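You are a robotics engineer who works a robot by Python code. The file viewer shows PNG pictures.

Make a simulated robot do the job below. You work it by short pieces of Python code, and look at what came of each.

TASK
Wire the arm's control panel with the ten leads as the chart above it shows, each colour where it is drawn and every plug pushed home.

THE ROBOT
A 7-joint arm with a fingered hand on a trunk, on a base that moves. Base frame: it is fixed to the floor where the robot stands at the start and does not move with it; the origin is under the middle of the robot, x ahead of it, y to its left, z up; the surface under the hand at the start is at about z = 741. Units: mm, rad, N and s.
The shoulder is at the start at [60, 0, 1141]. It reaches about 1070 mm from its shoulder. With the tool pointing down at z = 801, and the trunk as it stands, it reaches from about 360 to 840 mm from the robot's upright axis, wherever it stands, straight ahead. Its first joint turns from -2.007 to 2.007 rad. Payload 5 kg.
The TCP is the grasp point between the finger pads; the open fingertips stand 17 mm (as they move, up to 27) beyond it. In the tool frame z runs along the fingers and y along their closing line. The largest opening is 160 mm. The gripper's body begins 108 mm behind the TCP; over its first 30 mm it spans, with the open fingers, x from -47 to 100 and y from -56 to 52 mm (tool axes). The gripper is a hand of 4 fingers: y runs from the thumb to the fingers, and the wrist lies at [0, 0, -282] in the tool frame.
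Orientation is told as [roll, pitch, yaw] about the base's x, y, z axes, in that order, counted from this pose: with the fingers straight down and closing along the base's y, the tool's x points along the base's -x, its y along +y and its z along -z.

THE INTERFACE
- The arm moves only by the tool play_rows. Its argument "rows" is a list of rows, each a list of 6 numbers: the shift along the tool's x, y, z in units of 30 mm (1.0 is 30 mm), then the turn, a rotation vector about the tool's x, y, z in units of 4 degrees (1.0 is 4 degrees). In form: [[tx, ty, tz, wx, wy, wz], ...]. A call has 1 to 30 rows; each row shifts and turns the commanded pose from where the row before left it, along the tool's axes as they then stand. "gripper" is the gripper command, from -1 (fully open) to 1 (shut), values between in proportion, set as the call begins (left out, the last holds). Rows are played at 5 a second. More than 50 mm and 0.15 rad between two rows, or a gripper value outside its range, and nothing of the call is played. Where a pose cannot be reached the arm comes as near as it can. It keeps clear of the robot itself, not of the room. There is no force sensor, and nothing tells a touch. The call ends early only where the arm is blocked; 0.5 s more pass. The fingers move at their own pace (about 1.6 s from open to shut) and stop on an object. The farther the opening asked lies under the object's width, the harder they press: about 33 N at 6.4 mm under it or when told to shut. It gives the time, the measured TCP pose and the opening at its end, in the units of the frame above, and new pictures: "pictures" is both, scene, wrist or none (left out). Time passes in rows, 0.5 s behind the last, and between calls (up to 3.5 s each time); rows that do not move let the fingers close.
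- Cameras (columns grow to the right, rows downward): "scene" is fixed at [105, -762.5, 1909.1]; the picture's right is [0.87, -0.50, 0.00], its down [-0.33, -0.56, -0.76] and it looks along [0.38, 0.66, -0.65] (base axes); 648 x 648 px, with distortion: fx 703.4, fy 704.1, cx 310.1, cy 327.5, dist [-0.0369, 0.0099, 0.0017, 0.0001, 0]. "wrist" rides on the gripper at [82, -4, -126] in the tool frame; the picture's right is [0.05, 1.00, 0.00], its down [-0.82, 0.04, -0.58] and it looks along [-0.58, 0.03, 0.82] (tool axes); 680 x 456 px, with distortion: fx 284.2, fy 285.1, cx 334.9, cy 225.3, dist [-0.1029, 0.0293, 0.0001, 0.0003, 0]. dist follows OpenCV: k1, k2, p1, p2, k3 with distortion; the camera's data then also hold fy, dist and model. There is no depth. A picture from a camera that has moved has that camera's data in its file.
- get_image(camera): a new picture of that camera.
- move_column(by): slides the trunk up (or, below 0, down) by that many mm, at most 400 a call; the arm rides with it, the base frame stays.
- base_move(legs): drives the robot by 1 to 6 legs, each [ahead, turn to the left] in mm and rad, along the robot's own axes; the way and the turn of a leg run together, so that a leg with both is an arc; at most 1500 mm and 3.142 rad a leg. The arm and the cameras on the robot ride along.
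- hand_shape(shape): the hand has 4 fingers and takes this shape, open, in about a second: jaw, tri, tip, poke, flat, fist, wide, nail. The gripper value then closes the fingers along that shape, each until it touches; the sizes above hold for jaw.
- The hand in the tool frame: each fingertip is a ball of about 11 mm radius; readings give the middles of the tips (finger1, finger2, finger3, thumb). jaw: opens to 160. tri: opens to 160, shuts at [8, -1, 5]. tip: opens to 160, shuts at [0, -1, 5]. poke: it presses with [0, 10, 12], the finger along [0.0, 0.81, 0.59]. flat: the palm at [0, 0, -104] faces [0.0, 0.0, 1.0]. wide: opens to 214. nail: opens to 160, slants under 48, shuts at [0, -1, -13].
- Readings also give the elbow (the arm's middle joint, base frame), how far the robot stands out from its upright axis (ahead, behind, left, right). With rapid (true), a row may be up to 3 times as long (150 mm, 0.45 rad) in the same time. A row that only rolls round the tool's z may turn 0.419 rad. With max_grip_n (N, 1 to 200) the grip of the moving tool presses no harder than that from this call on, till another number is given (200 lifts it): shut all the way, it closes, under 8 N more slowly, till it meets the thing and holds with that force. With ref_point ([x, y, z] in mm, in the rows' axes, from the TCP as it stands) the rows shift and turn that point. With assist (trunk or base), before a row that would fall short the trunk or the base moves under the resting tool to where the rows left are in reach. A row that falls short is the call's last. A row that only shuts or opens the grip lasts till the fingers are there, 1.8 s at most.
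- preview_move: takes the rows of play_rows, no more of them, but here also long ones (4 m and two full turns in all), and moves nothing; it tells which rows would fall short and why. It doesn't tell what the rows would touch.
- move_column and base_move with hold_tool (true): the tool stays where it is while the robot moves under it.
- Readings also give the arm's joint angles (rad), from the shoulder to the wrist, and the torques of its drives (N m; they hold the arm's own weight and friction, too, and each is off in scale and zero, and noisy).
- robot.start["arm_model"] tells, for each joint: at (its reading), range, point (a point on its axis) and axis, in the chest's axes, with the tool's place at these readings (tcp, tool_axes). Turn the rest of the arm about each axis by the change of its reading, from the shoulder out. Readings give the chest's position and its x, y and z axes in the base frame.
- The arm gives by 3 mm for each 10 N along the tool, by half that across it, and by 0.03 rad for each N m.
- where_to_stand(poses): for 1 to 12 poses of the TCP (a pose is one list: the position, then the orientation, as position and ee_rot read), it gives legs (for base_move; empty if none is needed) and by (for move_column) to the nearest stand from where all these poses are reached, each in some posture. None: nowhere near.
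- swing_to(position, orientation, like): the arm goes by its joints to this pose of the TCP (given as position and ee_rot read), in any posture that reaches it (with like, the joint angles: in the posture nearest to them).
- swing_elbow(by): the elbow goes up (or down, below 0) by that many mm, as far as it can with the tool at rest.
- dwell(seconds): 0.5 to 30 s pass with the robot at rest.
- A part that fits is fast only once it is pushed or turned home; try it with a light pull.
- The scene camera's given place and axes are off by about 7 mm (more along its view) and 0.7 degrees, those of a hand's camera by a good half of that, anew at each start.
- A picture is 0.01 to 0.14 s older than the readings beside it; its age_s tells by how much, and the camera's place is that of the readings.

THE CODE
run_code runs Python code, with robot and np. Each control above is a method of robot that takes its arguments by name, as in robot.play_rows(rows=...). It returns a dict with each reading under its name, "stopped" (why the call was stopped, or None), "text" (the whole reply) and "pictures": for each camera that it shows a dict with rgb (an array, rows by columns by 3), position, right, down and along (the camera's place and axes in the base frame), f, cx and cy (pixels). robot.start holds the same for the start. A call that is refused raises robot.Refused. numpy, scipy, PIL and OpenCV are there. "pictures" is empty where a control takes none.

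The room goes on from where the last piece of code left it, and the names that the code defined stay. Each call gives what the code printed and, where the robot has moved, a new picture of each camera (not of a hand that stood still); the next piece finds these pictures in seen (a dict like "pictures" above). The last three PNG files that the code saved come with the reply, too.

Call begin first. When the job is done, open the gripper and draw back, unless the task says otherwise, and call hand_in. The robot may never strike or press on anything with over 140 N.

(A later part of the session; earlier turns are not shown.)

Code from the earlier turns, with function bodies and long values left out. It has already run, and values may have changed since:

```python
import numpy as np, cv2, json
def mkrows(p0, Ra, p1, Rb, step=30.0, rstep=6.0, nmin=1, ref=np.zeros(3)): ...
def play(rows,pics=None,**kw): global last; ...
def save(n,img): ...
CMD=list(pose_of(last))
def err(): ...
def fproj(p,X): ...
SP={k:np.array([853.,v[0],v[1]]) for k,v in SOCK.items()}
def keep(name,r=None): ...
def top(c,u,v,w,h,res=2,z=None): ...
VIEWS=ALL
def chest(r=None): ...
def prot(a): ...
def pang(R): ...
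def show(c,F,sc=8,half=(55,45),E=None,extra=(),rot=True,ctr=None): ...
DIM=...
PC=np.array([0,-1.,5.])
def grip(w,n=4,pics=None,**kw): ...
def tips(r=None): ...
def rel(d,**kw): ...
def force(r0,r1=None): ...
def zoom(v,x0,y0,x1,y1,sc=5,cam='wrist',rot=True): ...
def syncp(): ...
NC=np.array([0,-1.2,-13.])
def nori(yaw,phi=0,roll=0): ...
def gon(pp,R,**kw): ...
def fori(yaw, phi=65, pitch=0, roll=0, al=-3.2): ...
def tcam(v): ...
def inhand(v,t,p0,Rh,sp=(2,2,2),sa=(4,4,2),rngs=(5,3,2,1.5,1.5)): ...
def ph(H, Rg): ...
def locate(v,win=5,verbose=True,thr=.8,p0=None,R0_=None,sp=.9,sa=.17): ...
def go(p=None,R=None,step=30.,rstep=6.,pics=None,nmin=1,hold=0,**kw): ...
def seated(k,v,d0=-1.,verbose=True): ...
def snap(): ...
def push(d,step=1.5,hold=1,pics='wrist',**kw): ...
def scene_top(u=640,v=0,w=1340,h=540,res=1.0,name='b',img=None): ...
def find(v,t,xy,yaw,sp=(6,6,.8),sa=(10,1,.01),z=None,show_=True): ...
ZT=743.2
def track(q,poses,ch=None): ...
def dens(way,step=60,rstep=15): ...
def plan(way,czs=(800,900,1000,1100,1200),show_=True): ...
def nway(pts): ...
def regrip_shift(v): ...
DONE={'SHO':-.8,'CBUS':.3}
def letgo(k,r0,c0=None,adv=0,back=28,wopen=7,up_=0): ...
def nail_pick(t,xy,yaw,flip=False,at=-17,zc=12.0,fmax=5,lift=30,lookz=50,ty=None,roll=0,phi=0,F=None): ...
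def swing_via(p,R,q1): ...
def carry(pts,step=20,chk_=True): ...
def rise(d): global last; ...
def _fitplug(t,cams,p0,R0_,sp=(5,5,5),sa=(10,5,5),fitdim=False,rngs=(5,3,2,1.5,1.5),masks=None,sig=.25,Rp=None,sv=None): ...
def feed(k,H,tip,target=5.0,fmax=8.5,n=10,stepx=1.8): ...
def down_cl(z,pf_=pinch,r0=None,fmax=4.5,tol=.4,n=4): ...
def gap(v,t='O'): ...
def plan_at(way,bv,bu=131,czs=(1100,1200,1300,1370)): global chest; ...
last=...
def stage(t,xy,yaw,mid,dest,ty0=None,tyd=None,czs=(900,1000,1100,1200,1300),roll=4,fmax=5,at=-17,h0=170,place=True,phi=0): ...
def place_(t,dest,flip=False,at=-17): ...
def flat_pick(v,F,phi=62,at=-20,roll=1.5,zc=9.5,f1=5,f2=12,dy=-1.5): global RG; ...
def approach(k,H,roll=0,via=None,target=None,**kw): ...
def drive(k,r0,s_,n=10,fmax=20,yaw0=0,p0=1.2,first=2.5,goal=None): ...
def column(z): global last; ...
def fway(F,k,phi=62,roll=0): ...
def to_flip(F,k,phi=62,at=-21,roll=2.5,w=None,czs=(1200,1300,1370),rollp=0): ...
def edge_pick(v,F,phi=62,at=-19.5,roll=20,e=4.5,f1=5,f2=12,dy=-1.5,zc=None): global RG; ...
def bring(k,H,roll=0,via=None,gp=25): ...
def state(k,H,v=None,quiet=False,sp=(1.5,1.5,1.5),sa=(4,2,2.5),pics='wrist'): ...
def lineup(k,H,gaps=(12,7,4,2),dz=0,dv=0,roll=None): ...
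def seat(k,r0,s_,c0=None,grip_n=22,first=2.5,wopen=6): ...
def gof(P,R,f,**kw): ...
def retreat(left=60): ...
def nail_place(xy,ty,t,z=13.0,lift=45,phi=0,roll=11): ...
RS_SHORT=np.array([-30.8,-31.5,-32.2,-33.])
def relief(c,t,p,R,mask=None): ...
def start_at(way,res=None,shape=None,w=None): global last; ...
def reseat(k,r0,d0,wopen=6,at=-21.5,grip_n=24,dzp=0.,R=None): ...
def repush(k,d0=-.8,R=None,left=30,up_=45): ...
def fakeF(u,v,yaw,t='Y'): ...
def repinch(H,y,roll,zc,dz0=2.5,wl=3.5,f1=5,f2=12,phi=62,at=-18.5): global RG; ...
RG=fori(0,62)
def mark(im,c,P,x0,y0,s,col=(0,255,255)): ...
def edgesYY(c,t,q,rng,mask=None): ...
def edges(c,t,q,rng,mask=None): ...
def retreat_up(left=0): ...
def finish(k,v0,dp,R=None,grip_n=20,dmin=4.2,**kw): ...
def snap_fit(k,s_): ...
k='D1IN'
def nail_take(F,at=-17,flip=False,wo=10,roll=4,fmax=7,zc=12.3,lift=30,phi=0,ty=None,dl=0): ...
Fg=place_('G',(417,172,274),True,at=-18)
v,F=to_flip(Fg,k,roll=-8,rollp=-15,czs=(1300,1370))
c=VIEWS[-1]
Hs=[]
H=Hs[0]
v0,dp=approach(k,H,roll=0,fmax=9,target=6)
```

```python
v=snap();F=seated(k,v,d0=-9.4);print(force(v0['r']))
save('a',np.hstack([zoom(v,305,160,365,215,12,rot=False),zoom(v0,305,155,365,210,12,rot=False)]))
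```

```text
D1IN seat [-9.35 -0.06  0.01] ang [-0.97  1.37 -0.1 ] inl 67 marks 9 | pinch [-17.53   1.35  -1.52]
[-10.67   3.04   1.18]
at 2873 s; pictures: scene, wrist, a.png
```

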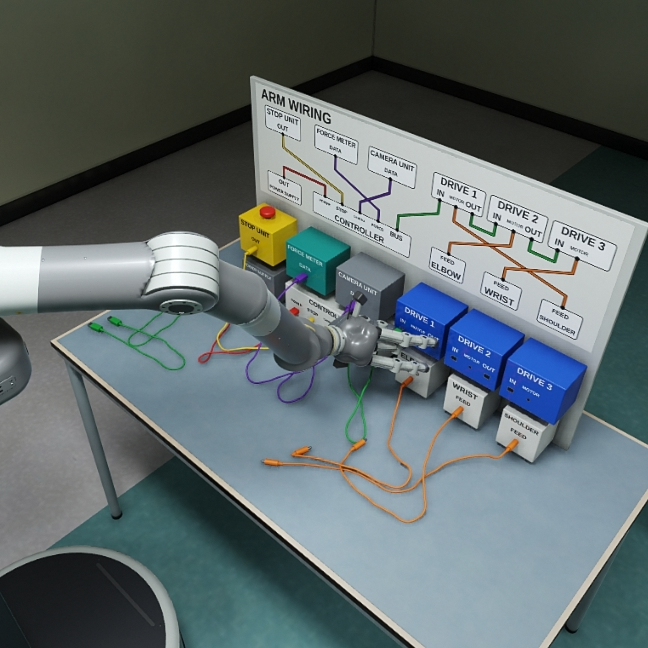

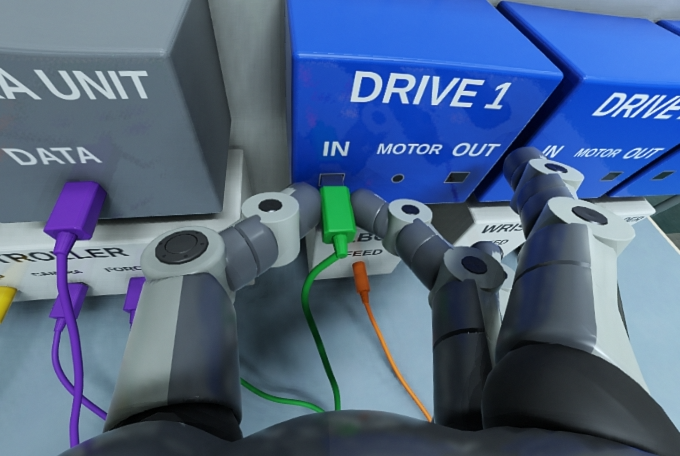

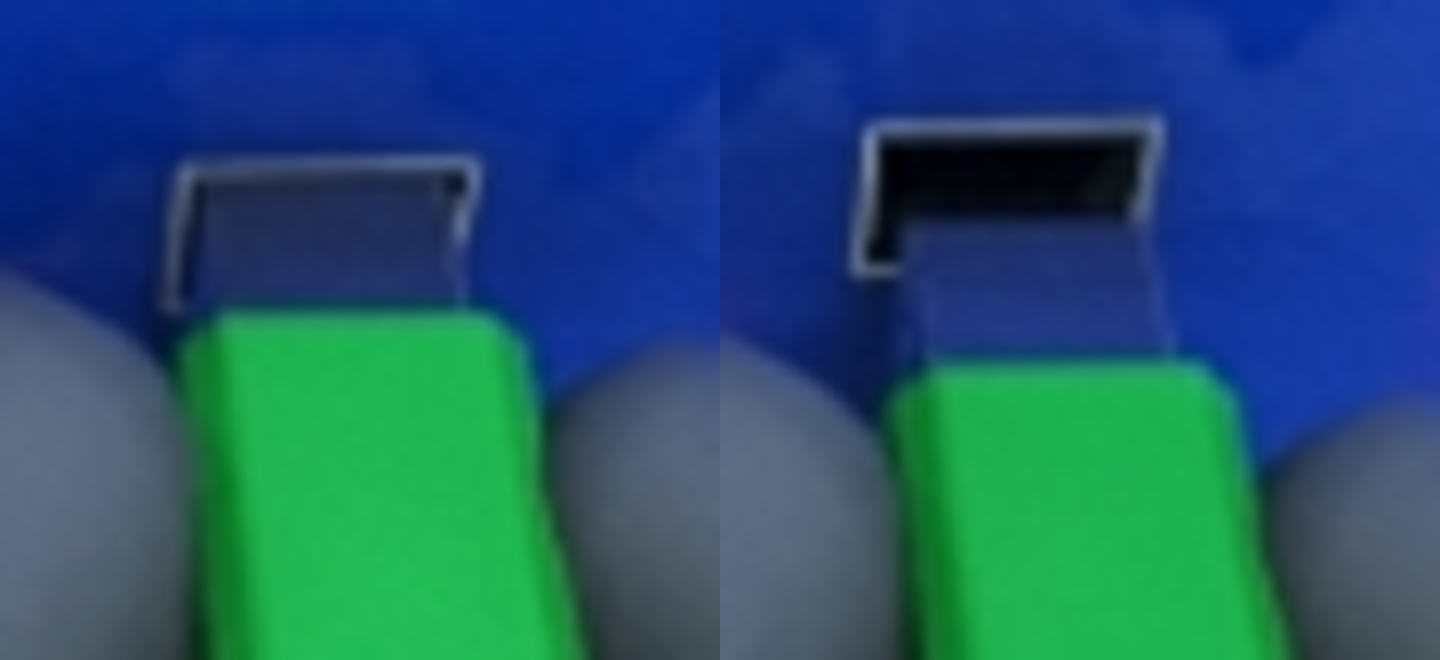

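```python
finish(k,v0,2.65,R=fori(-4,63,roll=-3),dmin=4.6);
```

```text
F(3) seat yaw pitch pinch inl
[[-12.4   3.3  -0.2  -9.4  -0.7   0.3 -16.8  66. ]]
F(3) seat yaw pitch pinch inl
[[-14.5   2.4   0.1  -9.3  -0.8   0.5 -16.6  67. ]]
F(3) seat yaw pitch pinch inl
[[-18.4   2.7  -0.1  -9.2  -0.6   1.3 -16.4  65. ]]
f1clear 11.1
Traceback (most recent call last):
  File "code212", line 9, in finish
    if s_+TIP[t][0]<3.4: save('c',sview(k,snap_fit(k,s_),6));print('not in');return
                                          ~~~~~~~~^^^^^^
  File "code212", line 12, in snap_fit
    v=snap();seated(k,v,d0=s_);return v
  File "code51", line 9, in snap
    go(pics='wrist');return keep('s')
    ~~^^^^^^^^^^^^^^
  File "code40", line 9, in go
    sync();raise RuntimeError('move fell short %s %s %s | %s'%(e[0],e[1],r['joint angles'],r['text'][:200]))
           ^^^^^^^^^^^^^^^^^^^^^^^^^^^^^^^^^^^^^^^^^^^^^^^^^^^^^^^^^^^^^^^^^^^^^^^^^^^^^^^^^^^^^^^^^^^^^^^^^
RuntimeError: move fell short [-11.32   3.88  -2.43] [0.09 0.35 0.49] [0.852, 1.424, 0.557, 1.41, -0.223, -0.724, 1.278] | clock: 2876.0
position: [848.7, 135.3, 911.4]
ee_rot: [0.17, 1.174, -2.853]
opening: 13.5
shape: tip
fingertips: [[29.6, 95.3, 3.8], [0.2, 15.5, 5.1], [-30.3, 94.7, 4.3], [0.1, -17.2, 2.3]]
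joint angl
at 2876 s; pictures: scene, wrist
```

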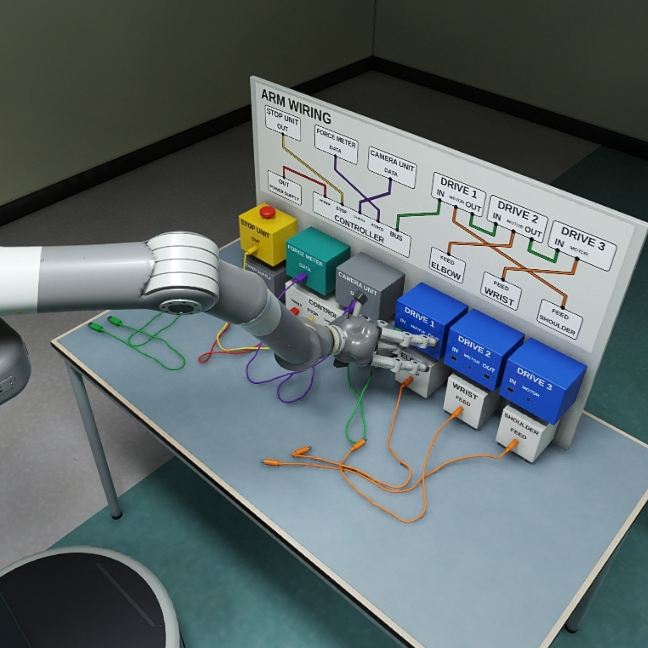

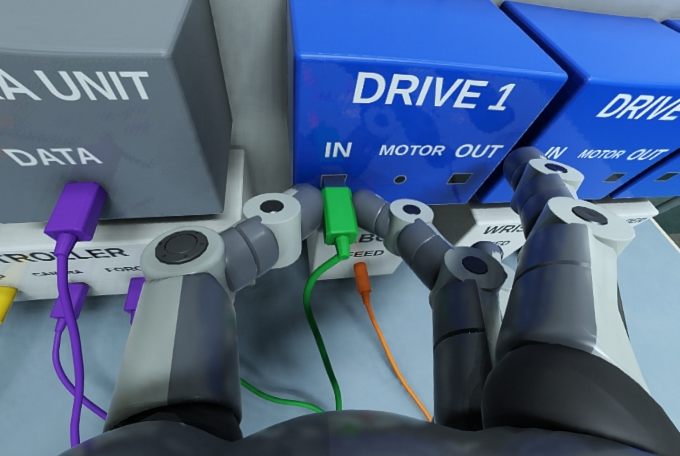

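```python
print(force(v0['r']))
push([-8,2.5,1.5],step=3,pics=None);print(force(v0['r']),err())
idx=[i for i,w in enumerate(VIEWS) if 'wrist' in w and np.linalg.norm(w['p']+w['R']@PC-SP['CBUS'])<50]
print(len(VIEWS),idx)
for i in idx: w=VIEWS[i];print(i,np.round(w['p']+w['R']@PC-SP['CBUS'],1),w['r']['opening'],np.round(force(VIEWS[idx[0]]['r'],w['r']),1))
```

```text
[-19.06   2.75   0.26]
[-6.89 -0.37 -0.52] (array([ 7.53, -2.67, -1.  ]), array([ 0.02, -0.  , -0.35]))
750 [159, 160, 161, 162, 163, 164, 165, 166, 167, 168, 169, 170, 171, 172, 173, 174, 175]
159 [-39.8   5.7   6.6] 13.5 [-0. -0. -0.]
160 [-36.2   6.2   4.9] 13.5 [-0.5  0.1  0.4]
161 [-34.3   6.2   6.6] 13.5 [-0.9  0.   0.5]
162 [-31.8   6.6   6.3] 13.5 [-2.2  0.3  1.3]
163 [-31.6   6.2   5.3] 13.5 [-1.9 -0.   0.7]
164 [-29.9   7.5   5.4] 13.4 [-4.2  0.4  1.6]
165 [-29.1   6.4   4.8] 12.7 [-3.9  0.2  0.4]
166 [-26.8   6.    5.1] 12.7 [-4.8  0.2  1.6]
167 [-26.7   6.4   5.9] 12.7 [-6.6  0.6  1.7]
168 [-24.7   7.5   5.8] 12.7 [-7.5  1.1  1.6]
169 [-25.2   6.9   5.2] 22.4 [-1.8 -0.5  0.9]
170 [-25.2   0.1  -0.4] 13.4 [-9.8  1.   1.5]
171 [-19.6   0.2  -0.7] 13.5 [-10.8   1.2   2.6]
172 [-18.9  -0.6   0.2] 13.6 [-16.8   1.3   2.9]
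173 [-18.5  -0.5  -0.1] 13.8 [-20.7   2.2   3.9]
174 [-18.6  -0.2  -0.6] 14.4 [-24.8   2.7   4.6]
175 [-23.9   0.4  -0.1] 21.3 [-2.6  0.1  1.3]
at 2877 s; pictures: scene, wrist
```

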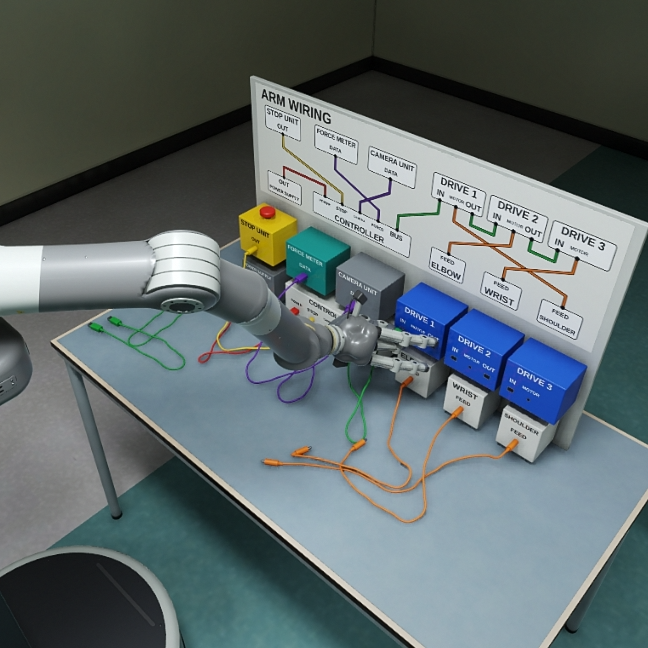

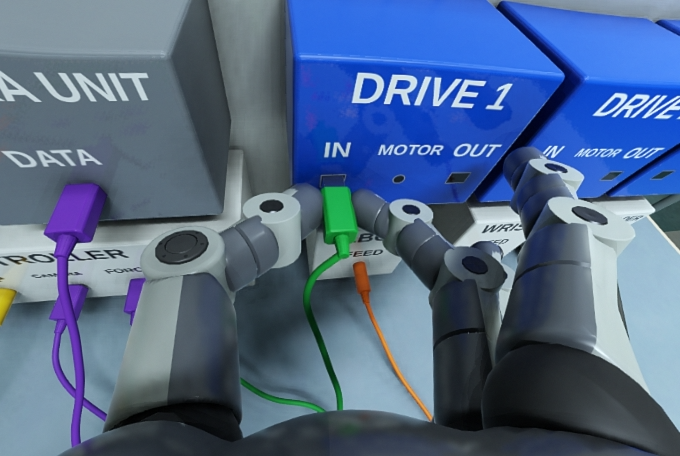

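```python
CMD[0]=CMD[0]+np.array([11.32,-3.88,2.43])   # undo the sync's offset
push([-3,0,0],step=3,pics=None);print(force(v0['r']),err())
iv=[i for i,w in enumerate(VIEWS) if w is v0][0];print(iv)
def z2(w,x0=300,y0=148,x1=372,y1=215,s=7,g=1.): return np.clip(255*(zoom(w,x0,y0,x1,y1,s,rot=False)/255.)**g,0,255).astype(np.uint8)
r1=np.hstack([z2(VIEWS[i],g=.7) for i in (158,159,163)])
r2=np.hstack([z2(VIEWS[i],g=.7) for i in (iv-4,iv-3,iv)])
save('a',np.vstack([r1,r2]))
```

```text
[-0.64 -0.82 -1.43] (array([-0.86,  1.33, -1.13]), array([-0.09, -0.06, -0.73]))
739
at 2877 s; pictures: scene, wrist, a.png
```

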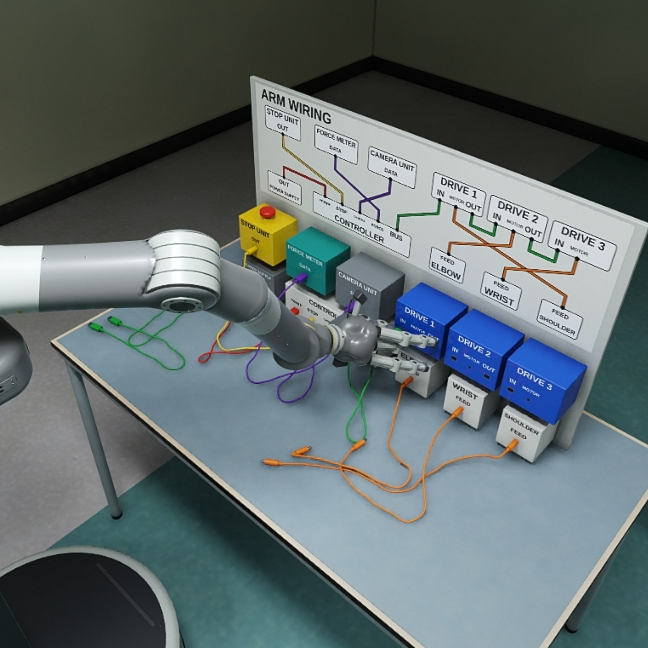

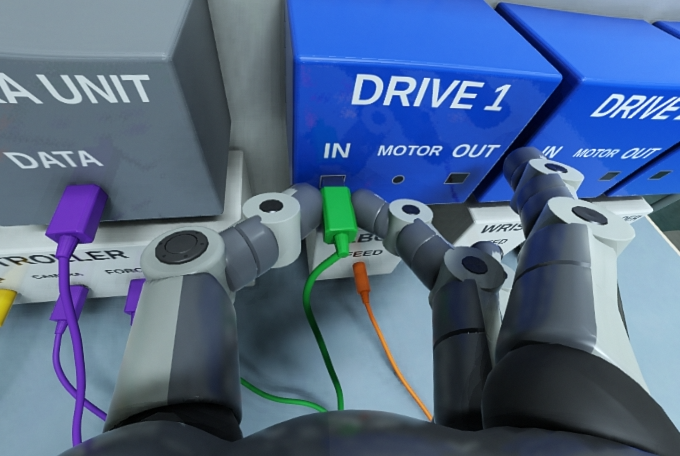

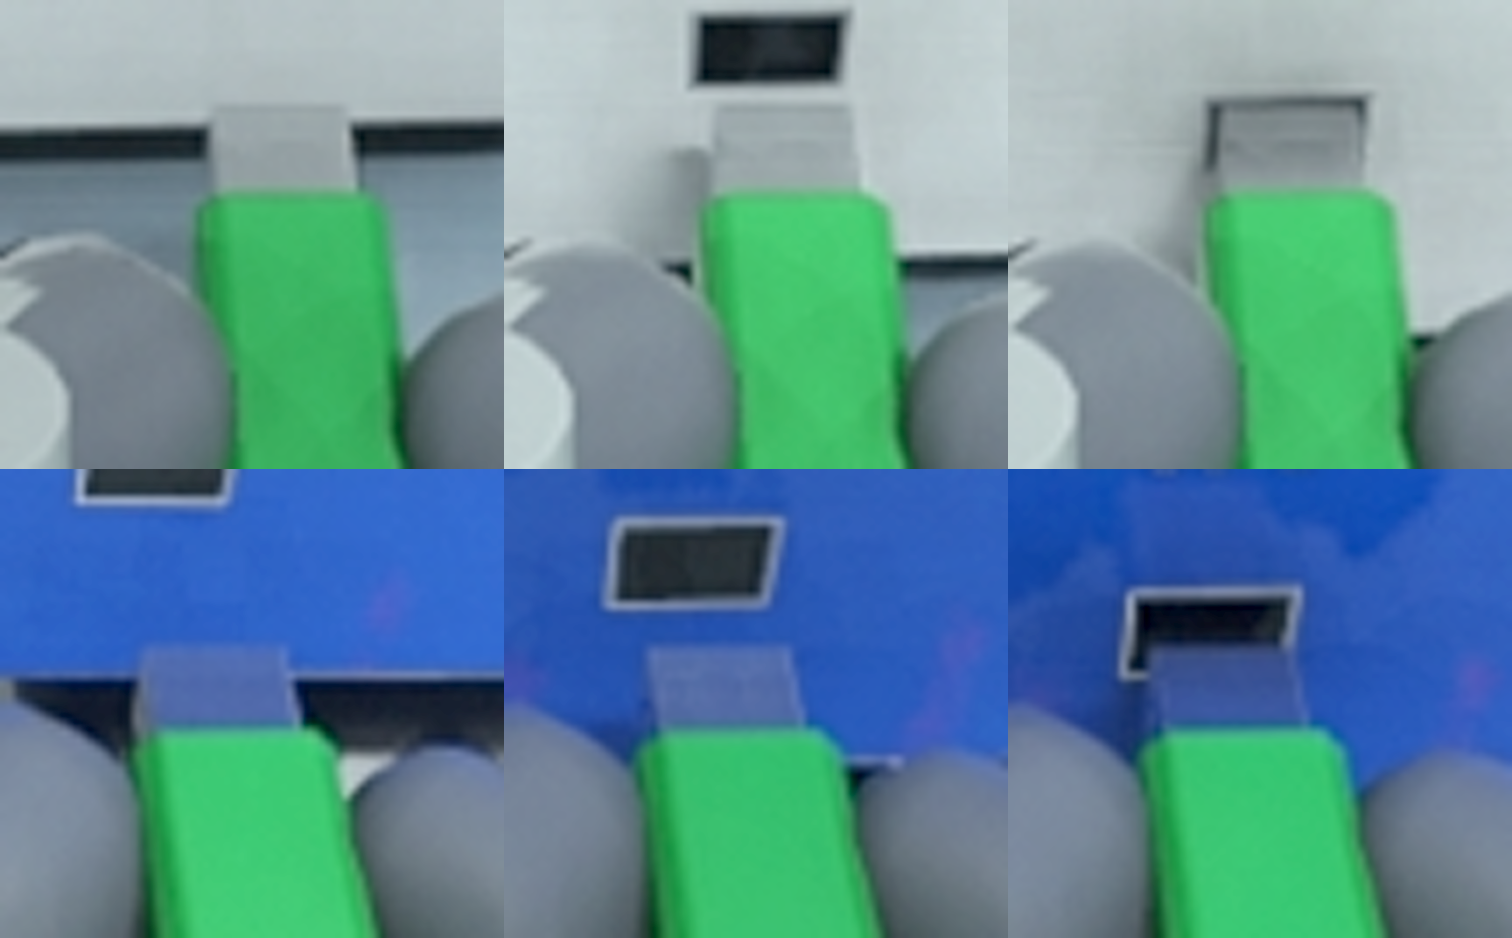

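```python
def tilt(k,ang,piv=None):
    # turn the commanded pose about the socket mouth (hand-measured place)
    dR=prot(ang);c=piv
    p=c+dR@(CMD[0]-c);R=dR@CMD[1]
    play(mkrows(CMD[0],CMD[1],p,R,3,1.5)+[[0]*6],'wrist');CMD[0],CMD[1]=p,R
    return keep('s')
def rock(k,r0,s_,seq,goal):
    v=keep('s',robot.play_rows(rows=[[0]*6],pictures='wrist'));locate(v,verbose=False)
    off=CMD[0]-v['lp'];log=[];acc=np.zeros(3)
    for a in seq:
        v=tilt(k,a,SP[k]+off);acc+=a;F=seated(k,v,d0=s_,verbose=False);s_=(F['p']-SP[k])[0];f=force(r0)
        log.append(np.r_[acc,f,s_,pang(F['R']),F['inl']])
        if s_>goal: break
    print(np.round(log,1));return s_,acc
r0=v0['r']
push([7,0.3,0.5],step=2.5,pics=None);print(force(r0))
s_,acc=rock(k,r0,-9.3,[(0,3,0),(0,3,0),(0,-6,0),(0,-3,0),(0,-3,0),(0,6,0)],-7.5)
```

```text
[-11.27  -0.24  -1.96]
[[  0.    3.    0.  -12.8  -1.   -3.1  -8.9  -0.8   2.    0.   65. ]
 [  0.    6.    0.  -12.3  -1.1  -3.1  -9.6  -1.4   2.1  -0.1  66. ]
 [  0.    0.    0.  -12.1  -0.6  -2.2  -8.3  -0.1   0.6   0.2  65. ]
 [  0.   -3.    0.  -13.2   0.2  -0.8  -8.    0.   -0.5   0.2  66. ]
 [  0.   -6.    0.  -13.3   0.5  -1.4  -7.6   0.3  -1.4   0.2  68. ]
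 [  0.    0.    0.  -14.4   0.4  -0.2  -8.2  -0.1   0.3   0.2  65. ]]
at 2884 s; pictures: scene, wrist
```

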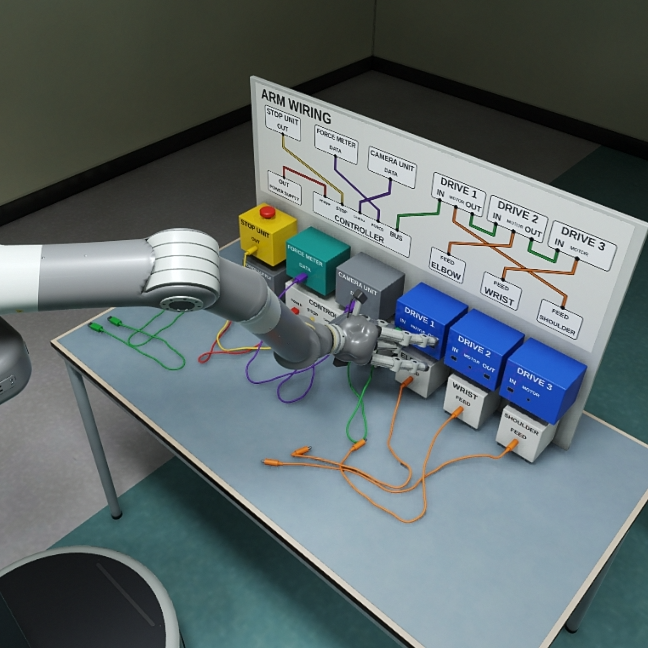

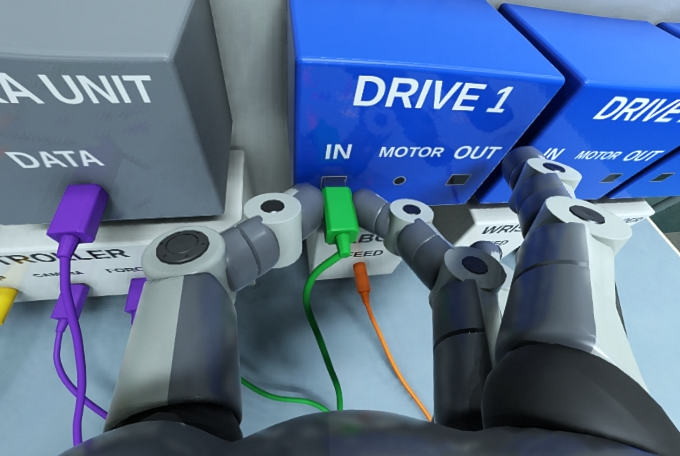

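```python
s_,acc=rock(k,r0,-8.2,[(2,-4,0),(1,0,0),(0,3,0)],-7.0)
r1,c0=reseat(k,r0,s_,R=fori(-4,63,roll=-3))
```

```text
[[  2.   -4.    0.   -9.9  -0.3  -1.8  -7.3   2.3  -1.    0.2  67. ]
 [  3.   -4.    0.  -13.1   0.8   0.4  -7.2   3.3  -1.    0.   63. ]
 [  3.   -1.    0.  -11.9  -0.6  -1.8  -7.4   3.3  -0.1   0.2  66. ]]
Traceback (most recent call last):
  File "code225", line 2, in <module>
    r1,c0=reseat(k,r0,s_,R=fori(-4,63,roll=-3))
          ~~~~~~^^^^^^^^^^^^^^^^^^^^^^^^^^^^^^^
  File "code183", line 7, in reseat
    if F['inl']<40 or abs(pang(F['R'])[:2]).max()>10: save('c',sview(k,v,5));raise RuntimeError('not in socket?')
                                                                             ^^^^^^^^^^^^^^^^^^^^^^^^^^^^^^^^^^^^
RuntimeError: not in socket?
at 2891 s; pictures: scene, wrist, c.png
```

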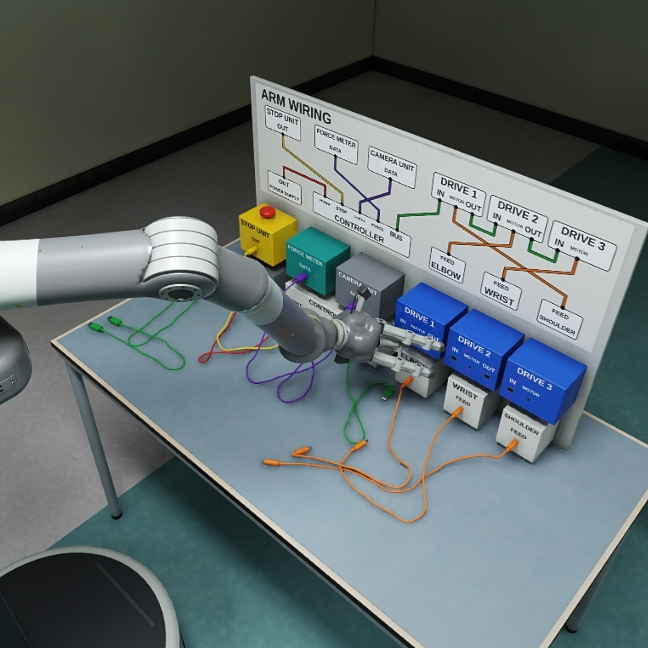

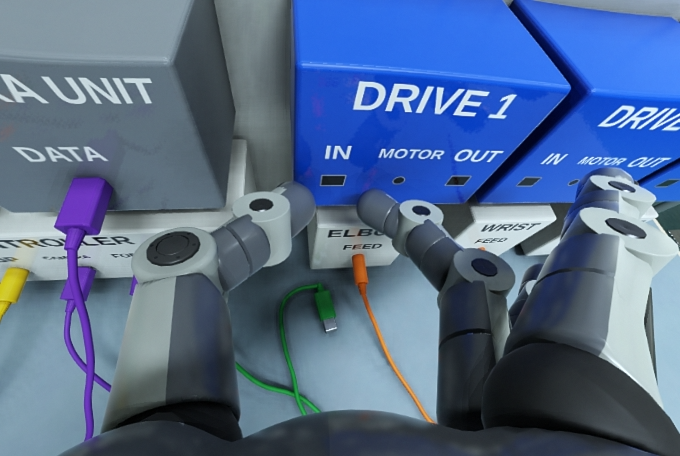

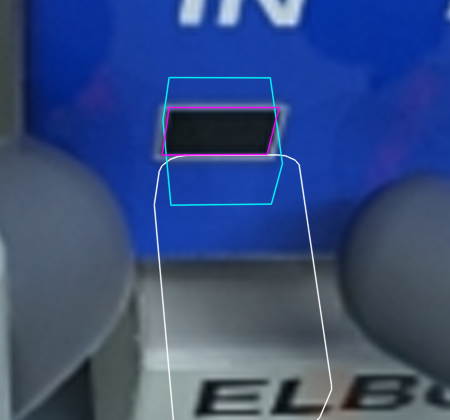

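```python
rel([-60,0,5],step=15);go(np.array([760,-110,860.]),fori(0,45),step=15);v=snap()
save('a',top(v['cam'],770,-100,260,220,4))
F=find(v,'G',(795,-112),-172,sp=(12,12,.8))
go(np.array([690,-60,960.]),fori(0,45),step=20)
go(np.array([660,100,1010.]),fori(0,40),step=25)
scene_top(660,-130,600,500,2,'b')
```

```text
G p [ 795.38 -115.1   749.25] ang [-173.59   -0.     -0.  ] dim [28.  15.7 12.1  2.8] n 2 2 mad 0.10 sd [11.92  4.13  0.8   9.2   1.    0.01]
at 2898 s; pictures: scene, wrist, a.png, b.png
```

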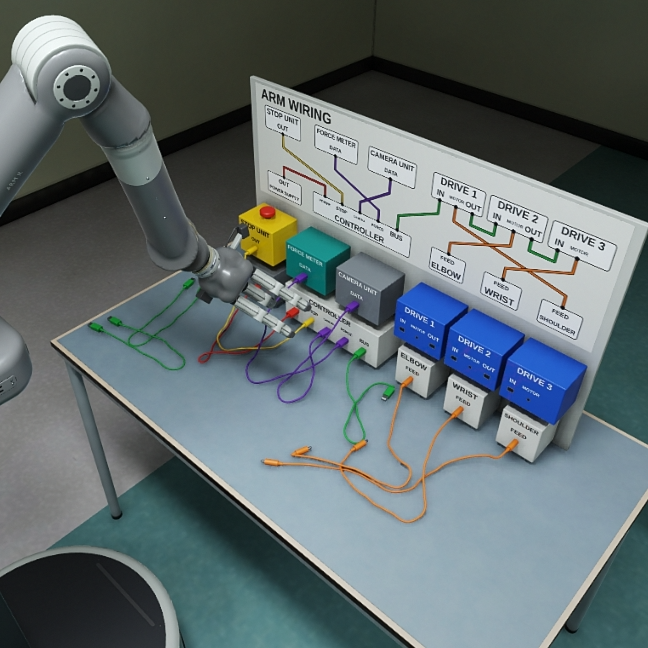

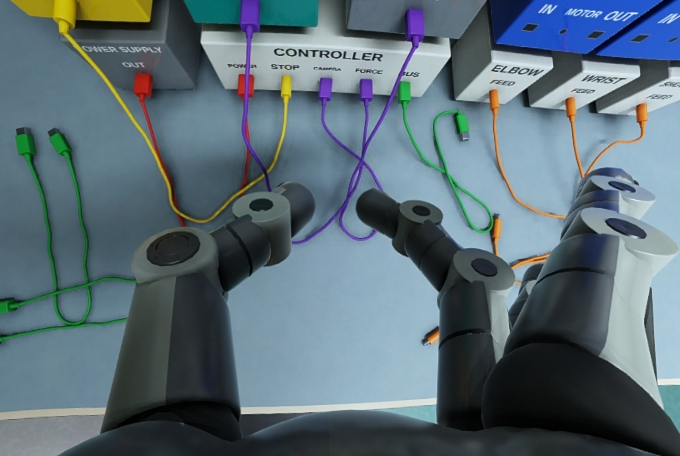

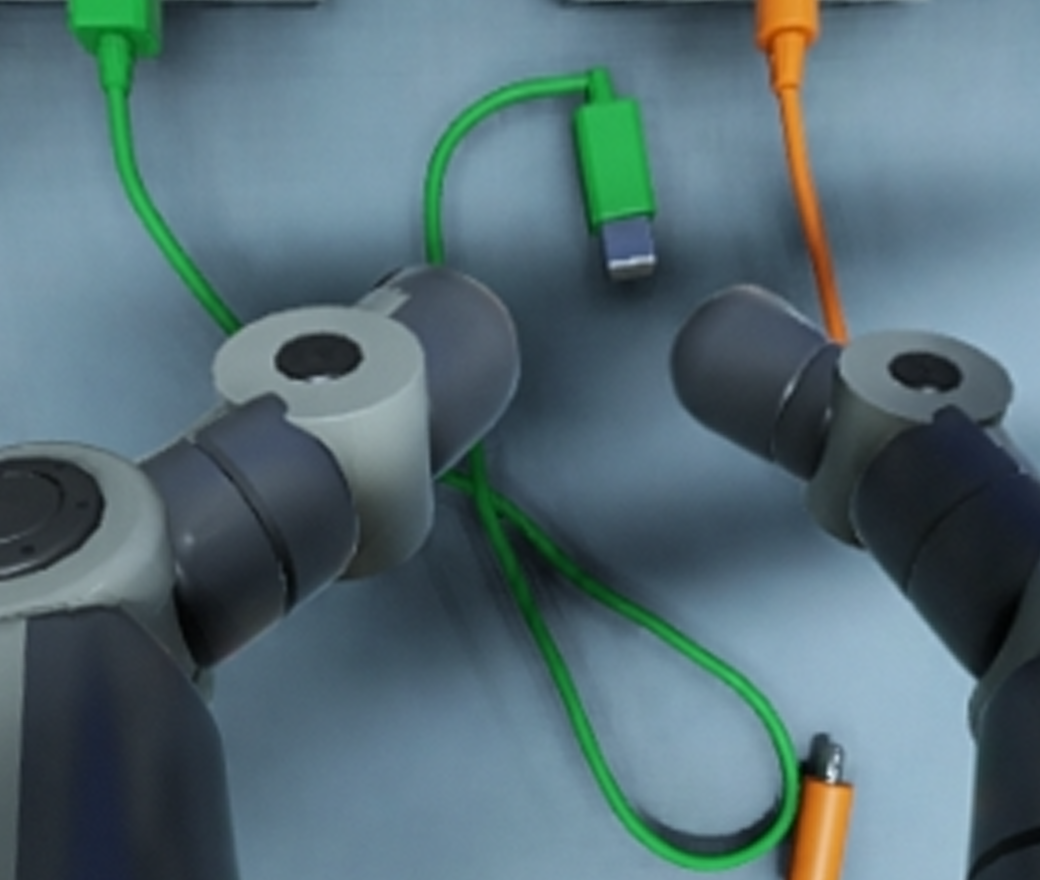

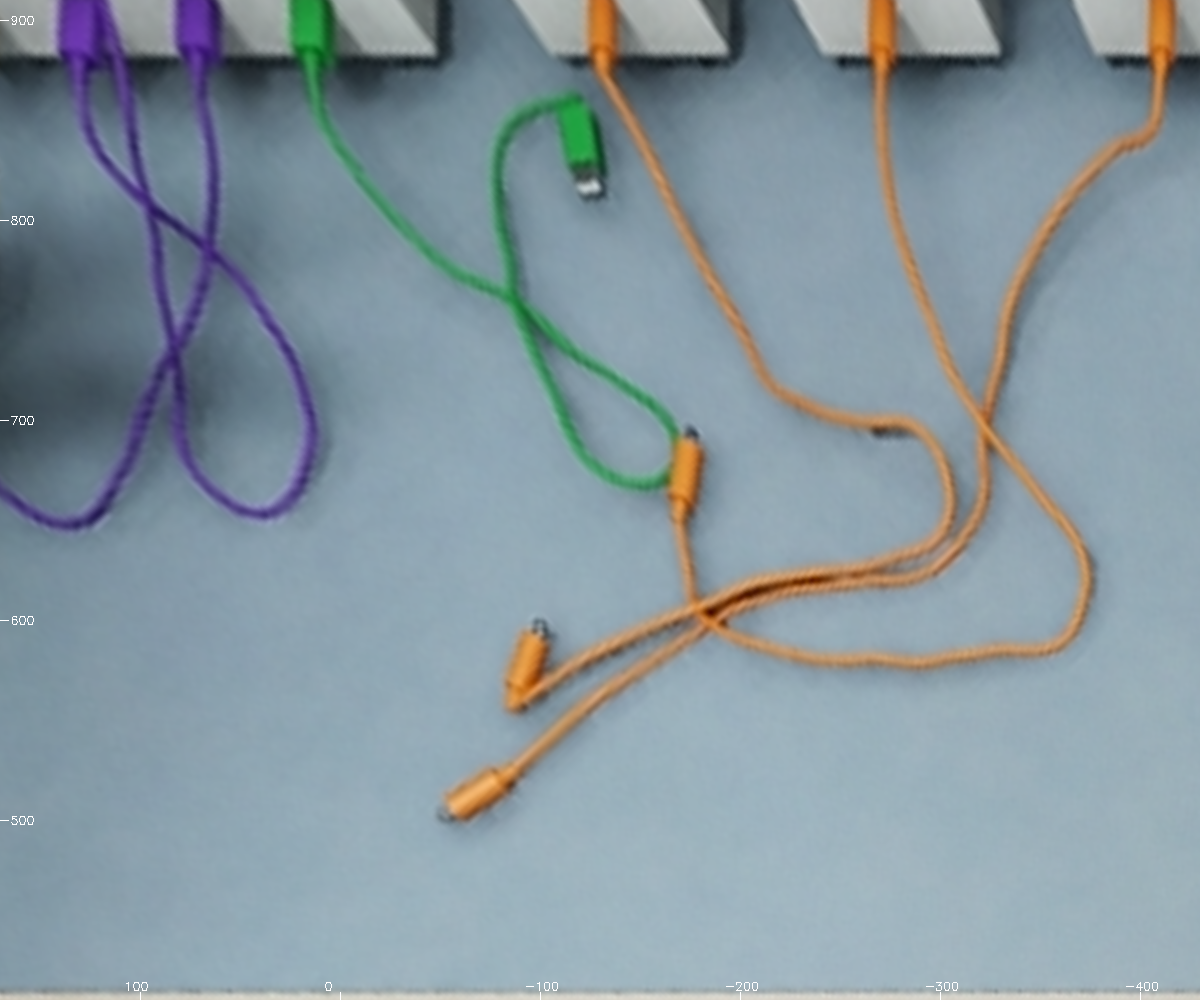

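```python
print(NC)
pts=[(660,-110,170,50),(660,-110,25,50),(570,-10,25,50),(500,40,25,50)]
way=nway(pts);res=plan(way,(900,1000,1100))
```

```text
[  0.   -1.2 -13. ]
plan cz 900 margin -0.02 q6min 0.99 [ 0.48  0.63 -0.    1.07 -2.61 -1.74  0.75] [ 0.35  0.23  0.    2.07 -2.88 -0.99  0.61]
plan cz 1000 margin -0.10 q6min 0.70 [ 0.48  0.67 -0.    1.25 -2.73 -1.45  0.63] [ 0.35  0.41  0.    2.13 -2.96 -0.7   0.52]
at 2898 s; pictures: none, as the robot has not moved
```

```python
pts=[(650,-125,170,72),(650,-125,25,72),(560,-30,25,72),(490,20,25,72)]
way=nway(pts);res=plan(way,(900,1000))
start_at(way,res,'nail',40)
fT=np.array(last['fingertips'])[3];print(last['fingertips'])
Rh=nori(72,0,roll=14)
gof([688,-141,ZT+60],Rh,fT,step=15,hold=2,pics='both');v=keep('x');print(tips()-[0,0,ZT])
im=top(v['cam'],700,-130,200,200,4);tp=tips()[3]
cv2.circle(im,(int((-130+100-tp[1])*4),int((700+100-tp[0])*4)),44,(255,255,0),1);save('a',im)
```

```text
plan cz 900 margin 0.21 q6min 0.99 [ 0.51  0.62 -0.    1.08 -0.53  1.74  2.41] [ 0.4   0.22  0.    2.07 -0.26  0.99  2.79]
plan cz 1000 margin 0.13 q6min 0.69 [ 0.51  0.66 -0.    1.26 -0.42  1.44  2.53] [ 0.4   0.41  0.    2.13 -0.18  0.69  2.87]
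swing [0.494, 0.625, -0.021, 1.072, -0.524, 1.744, 2.402] chest 900.2
[[29.9, 122.6, -13.6], [-0.3, 29.7, -12.0], [-29.3, 122.9, -13.2], [0.0, -33.8, -14.4]]
[[ 533.04 -122.27   97.38]
 [ 627.65 -121.39   73.02]
 [ 551.04  -65.88   97.06]
 [ 686.63 -140.96   59.76]]
at 2916 s; pictures: scene, wrist, a.png
```

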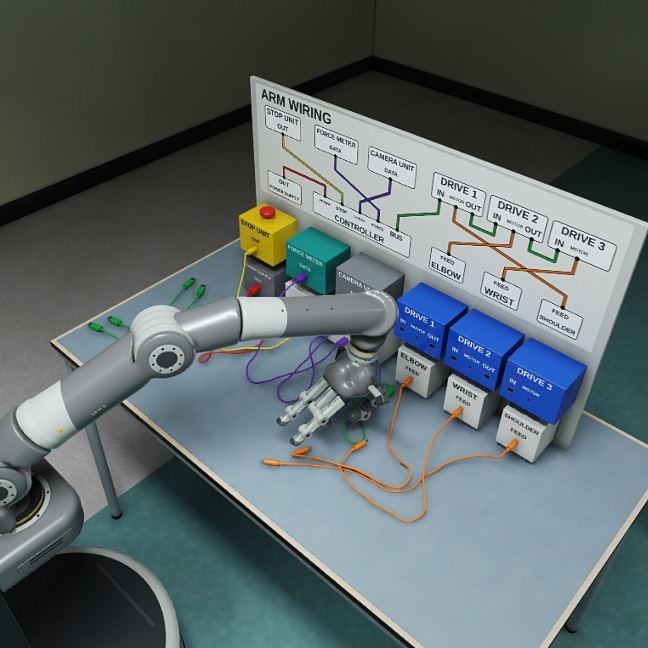

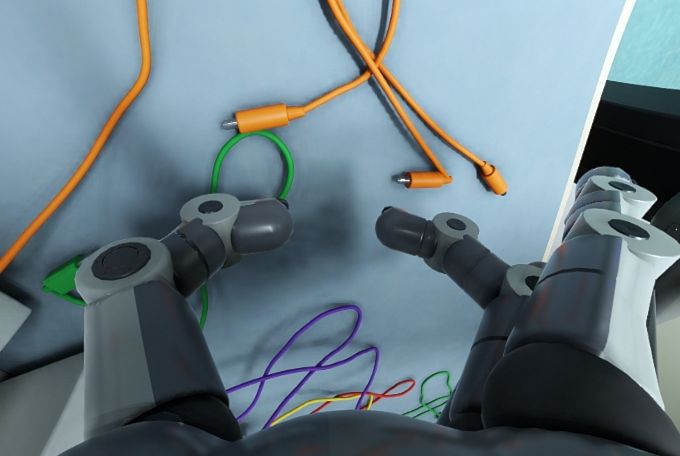

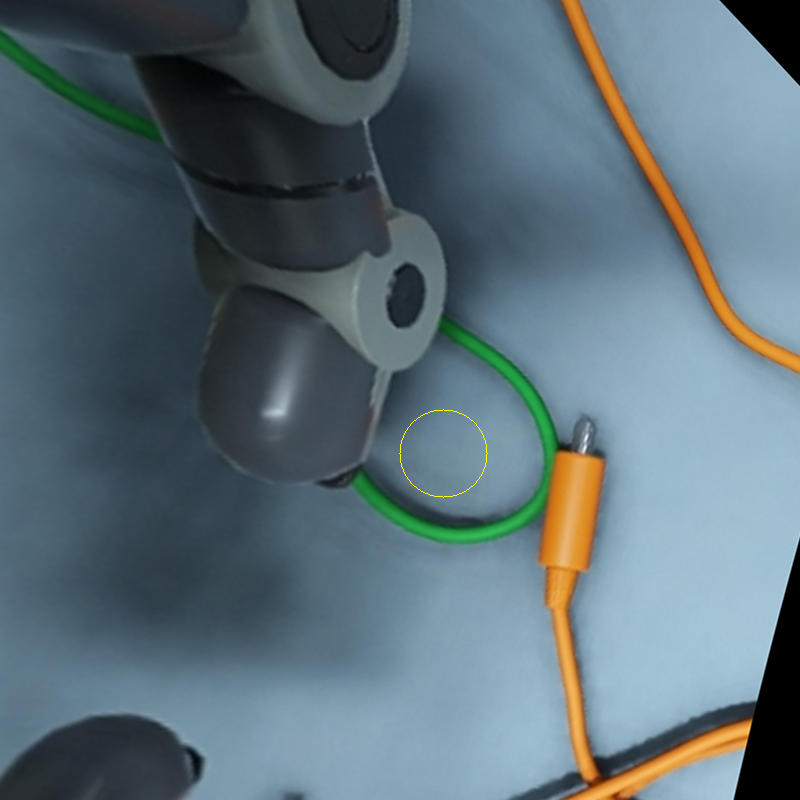

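```python
Rh=nori(72,0,roll=18);gof([688,-140,ZT+24],Rh,fT,step=10,hold=2);r0=last
th=lambda r=None:tips(r)[3]
z,f=down_cl(11.3,pf_=th,r0=r0,fmax=2);print(z,f,tips()[:,2]-ZT)
for P in [(660,-110),(630,-65),(590,-25),(555,-8),(525,5)]:
    d=np.r_[P,0]-np.r_[th()[:2],0];d[2]=np.clip(11.3-(th()[2]-ZT),-1,1)
    v=push(d,step=8,hold=1);f=force(r0);print(np.round(th()-[0,0,ZT],1),f)
    if np.linalg.norm(f[:2])>6: break
syncp();rel([6,-3,2],step=4);rel([0,0,70],step=14,pics='both')
scene_top(660,-80,600,500,2,'b')
```

```text
12.794775654886507 [0.29 0.04 3.8 ] [59.94 30.16 59.65 12.79]
[ 663.1 -112.1   12.4] [ 0.72 -1.95  6.44]
[626.8 -65.6  14.9] [-0.82 -1.92 12.13]
[593.4 -23.7  13.4] [-0.34 -2.07 16.56]
[553.5  -8.   14.9] [ 0.87 -1.39 22.08]
[528.4   3.8  13.2] [ 2.24 -2.78 27.42]
at 2929 s; pictures: scene, wrist, b.png
```

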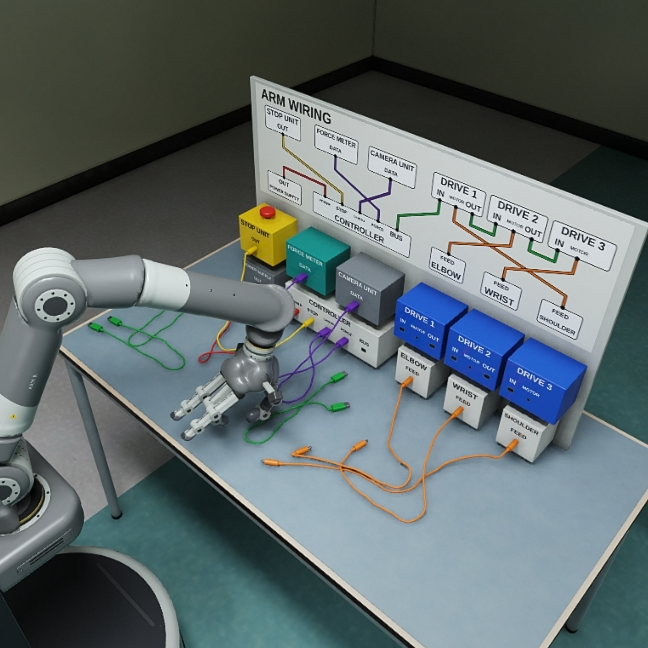

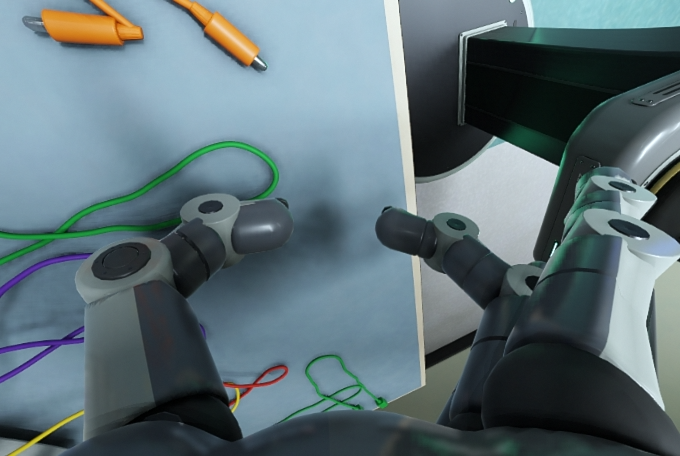

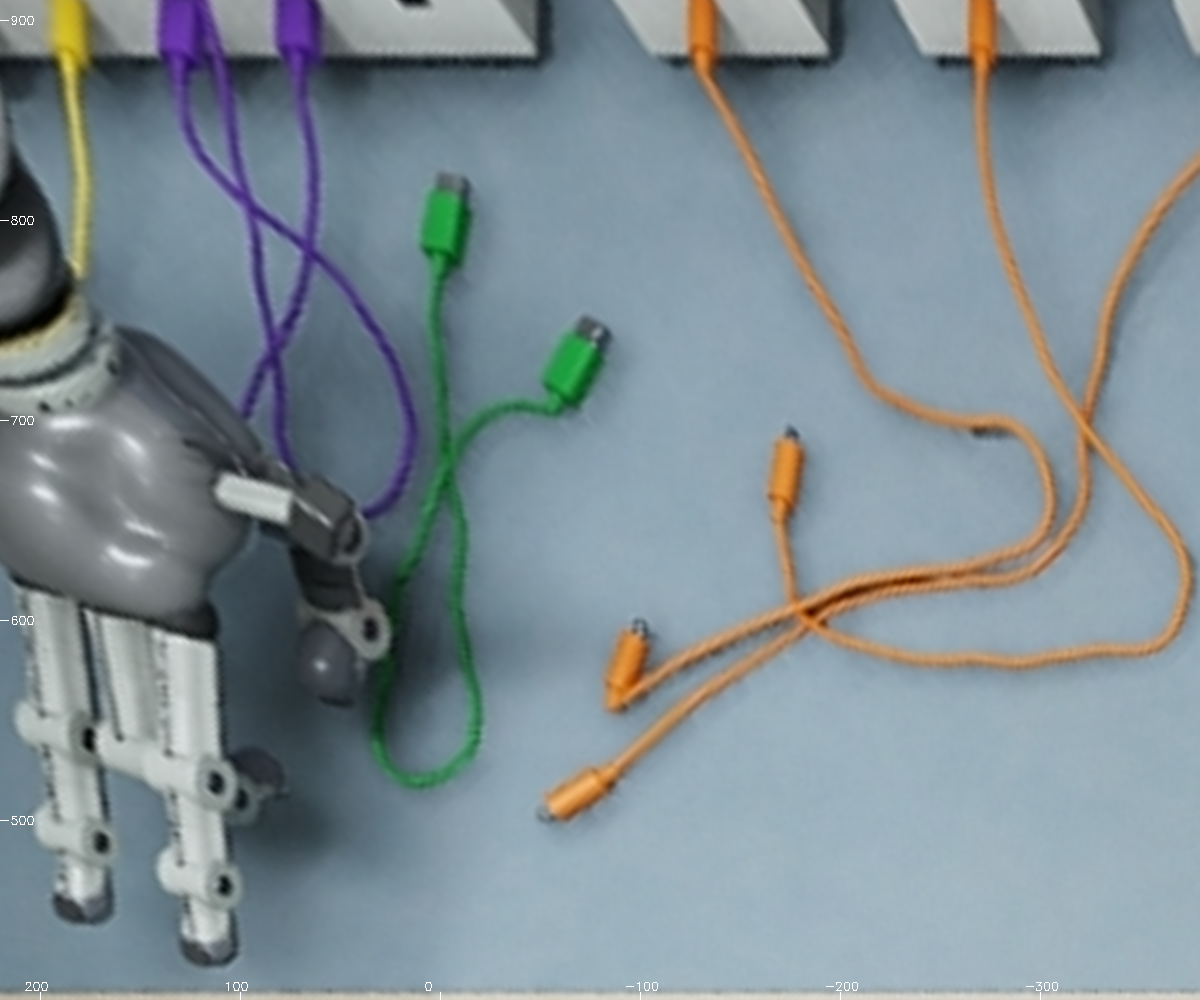

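```python
DONE.pop('CBUS',None);k='CBUS';RS=RS_SHORT
way=nway([(500,30,110,72),(640,-50,110,130),(715,-62,100,152),(723,-64,60,152)])
mg,s6,qs=track(np.array(last['joint angles']),dens(way),chest());print(mg,s6)
grip(DIM['G'][1]+12,1,max_grip_n=200)
for p,R in way: go(p,R,step=18)
v=snap();F=find(v,'G',(738,-74),-28)
save('b',top(v['cam'],700,-90,260,200,4))
```

```text
0.2671113292363354 1.2494748271039748
G p [736.59 -73.51 750.18] ang [-28.15  -0.09  -0.  ] dim [28.  15.7 12.1  2.8] n 102 102 mad 0.16 sd [0.31 0.15 0.55 0.21 0.95 0.01]
at 2937 s; pictures: scene, wrist, b.png
```

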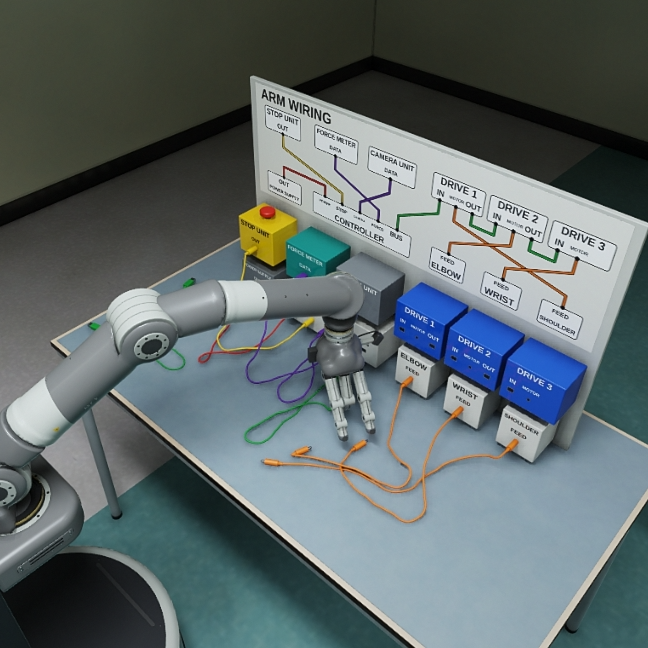

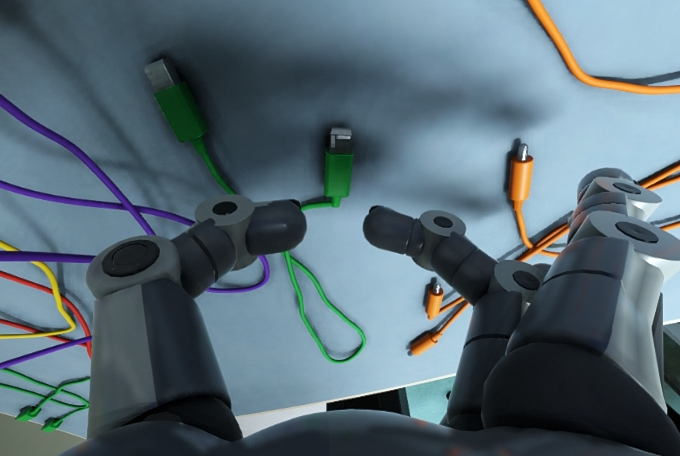

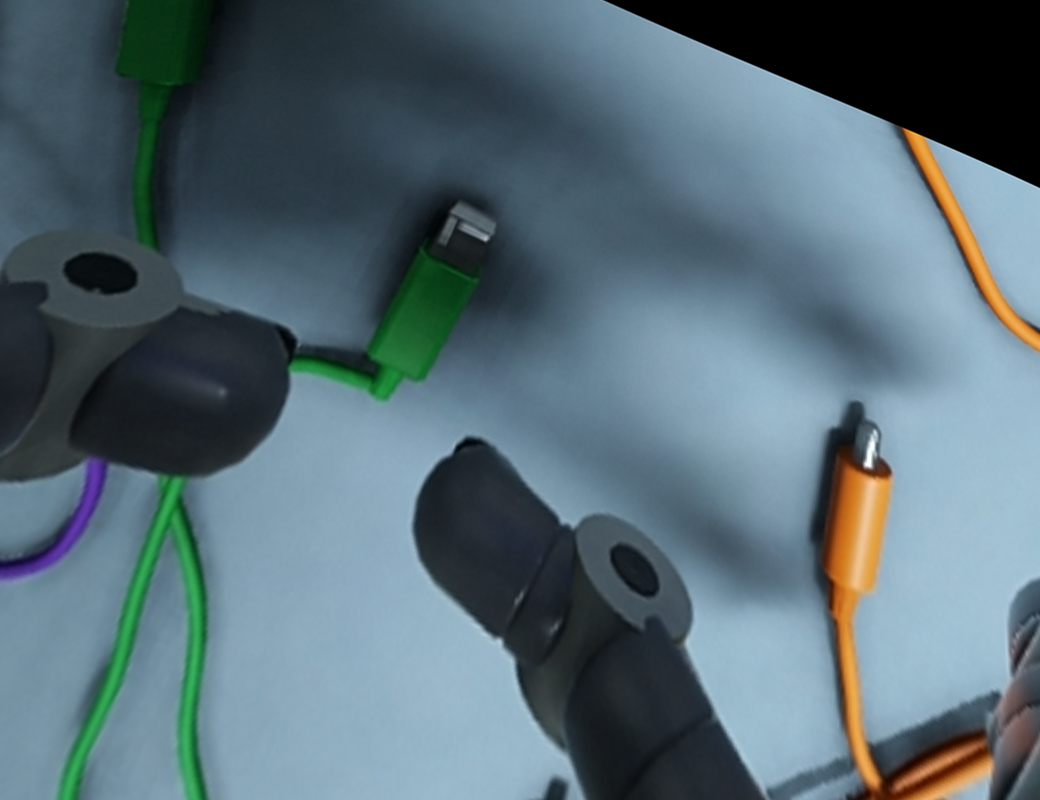

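```python
def zp(v,P,h=24,s=10,g=.7):
    q=fproj(v['cam'],np.array(P,float)).astype(int);return z2(v,q[0]-h,q[1]-h,q[0]+h,q[1]+h,s,g)
a=[zp(v,F['p']),zp(v,[806,-5,749])]
gon([705,-85,ZT+45],nori(160),step=12,hold=1);v2=snap()
a+=[zp(v2,F['p'])]
save('a',np.hstack(a))
```

```text
at 2939 s; pictures: scene, wrist, a.png
```

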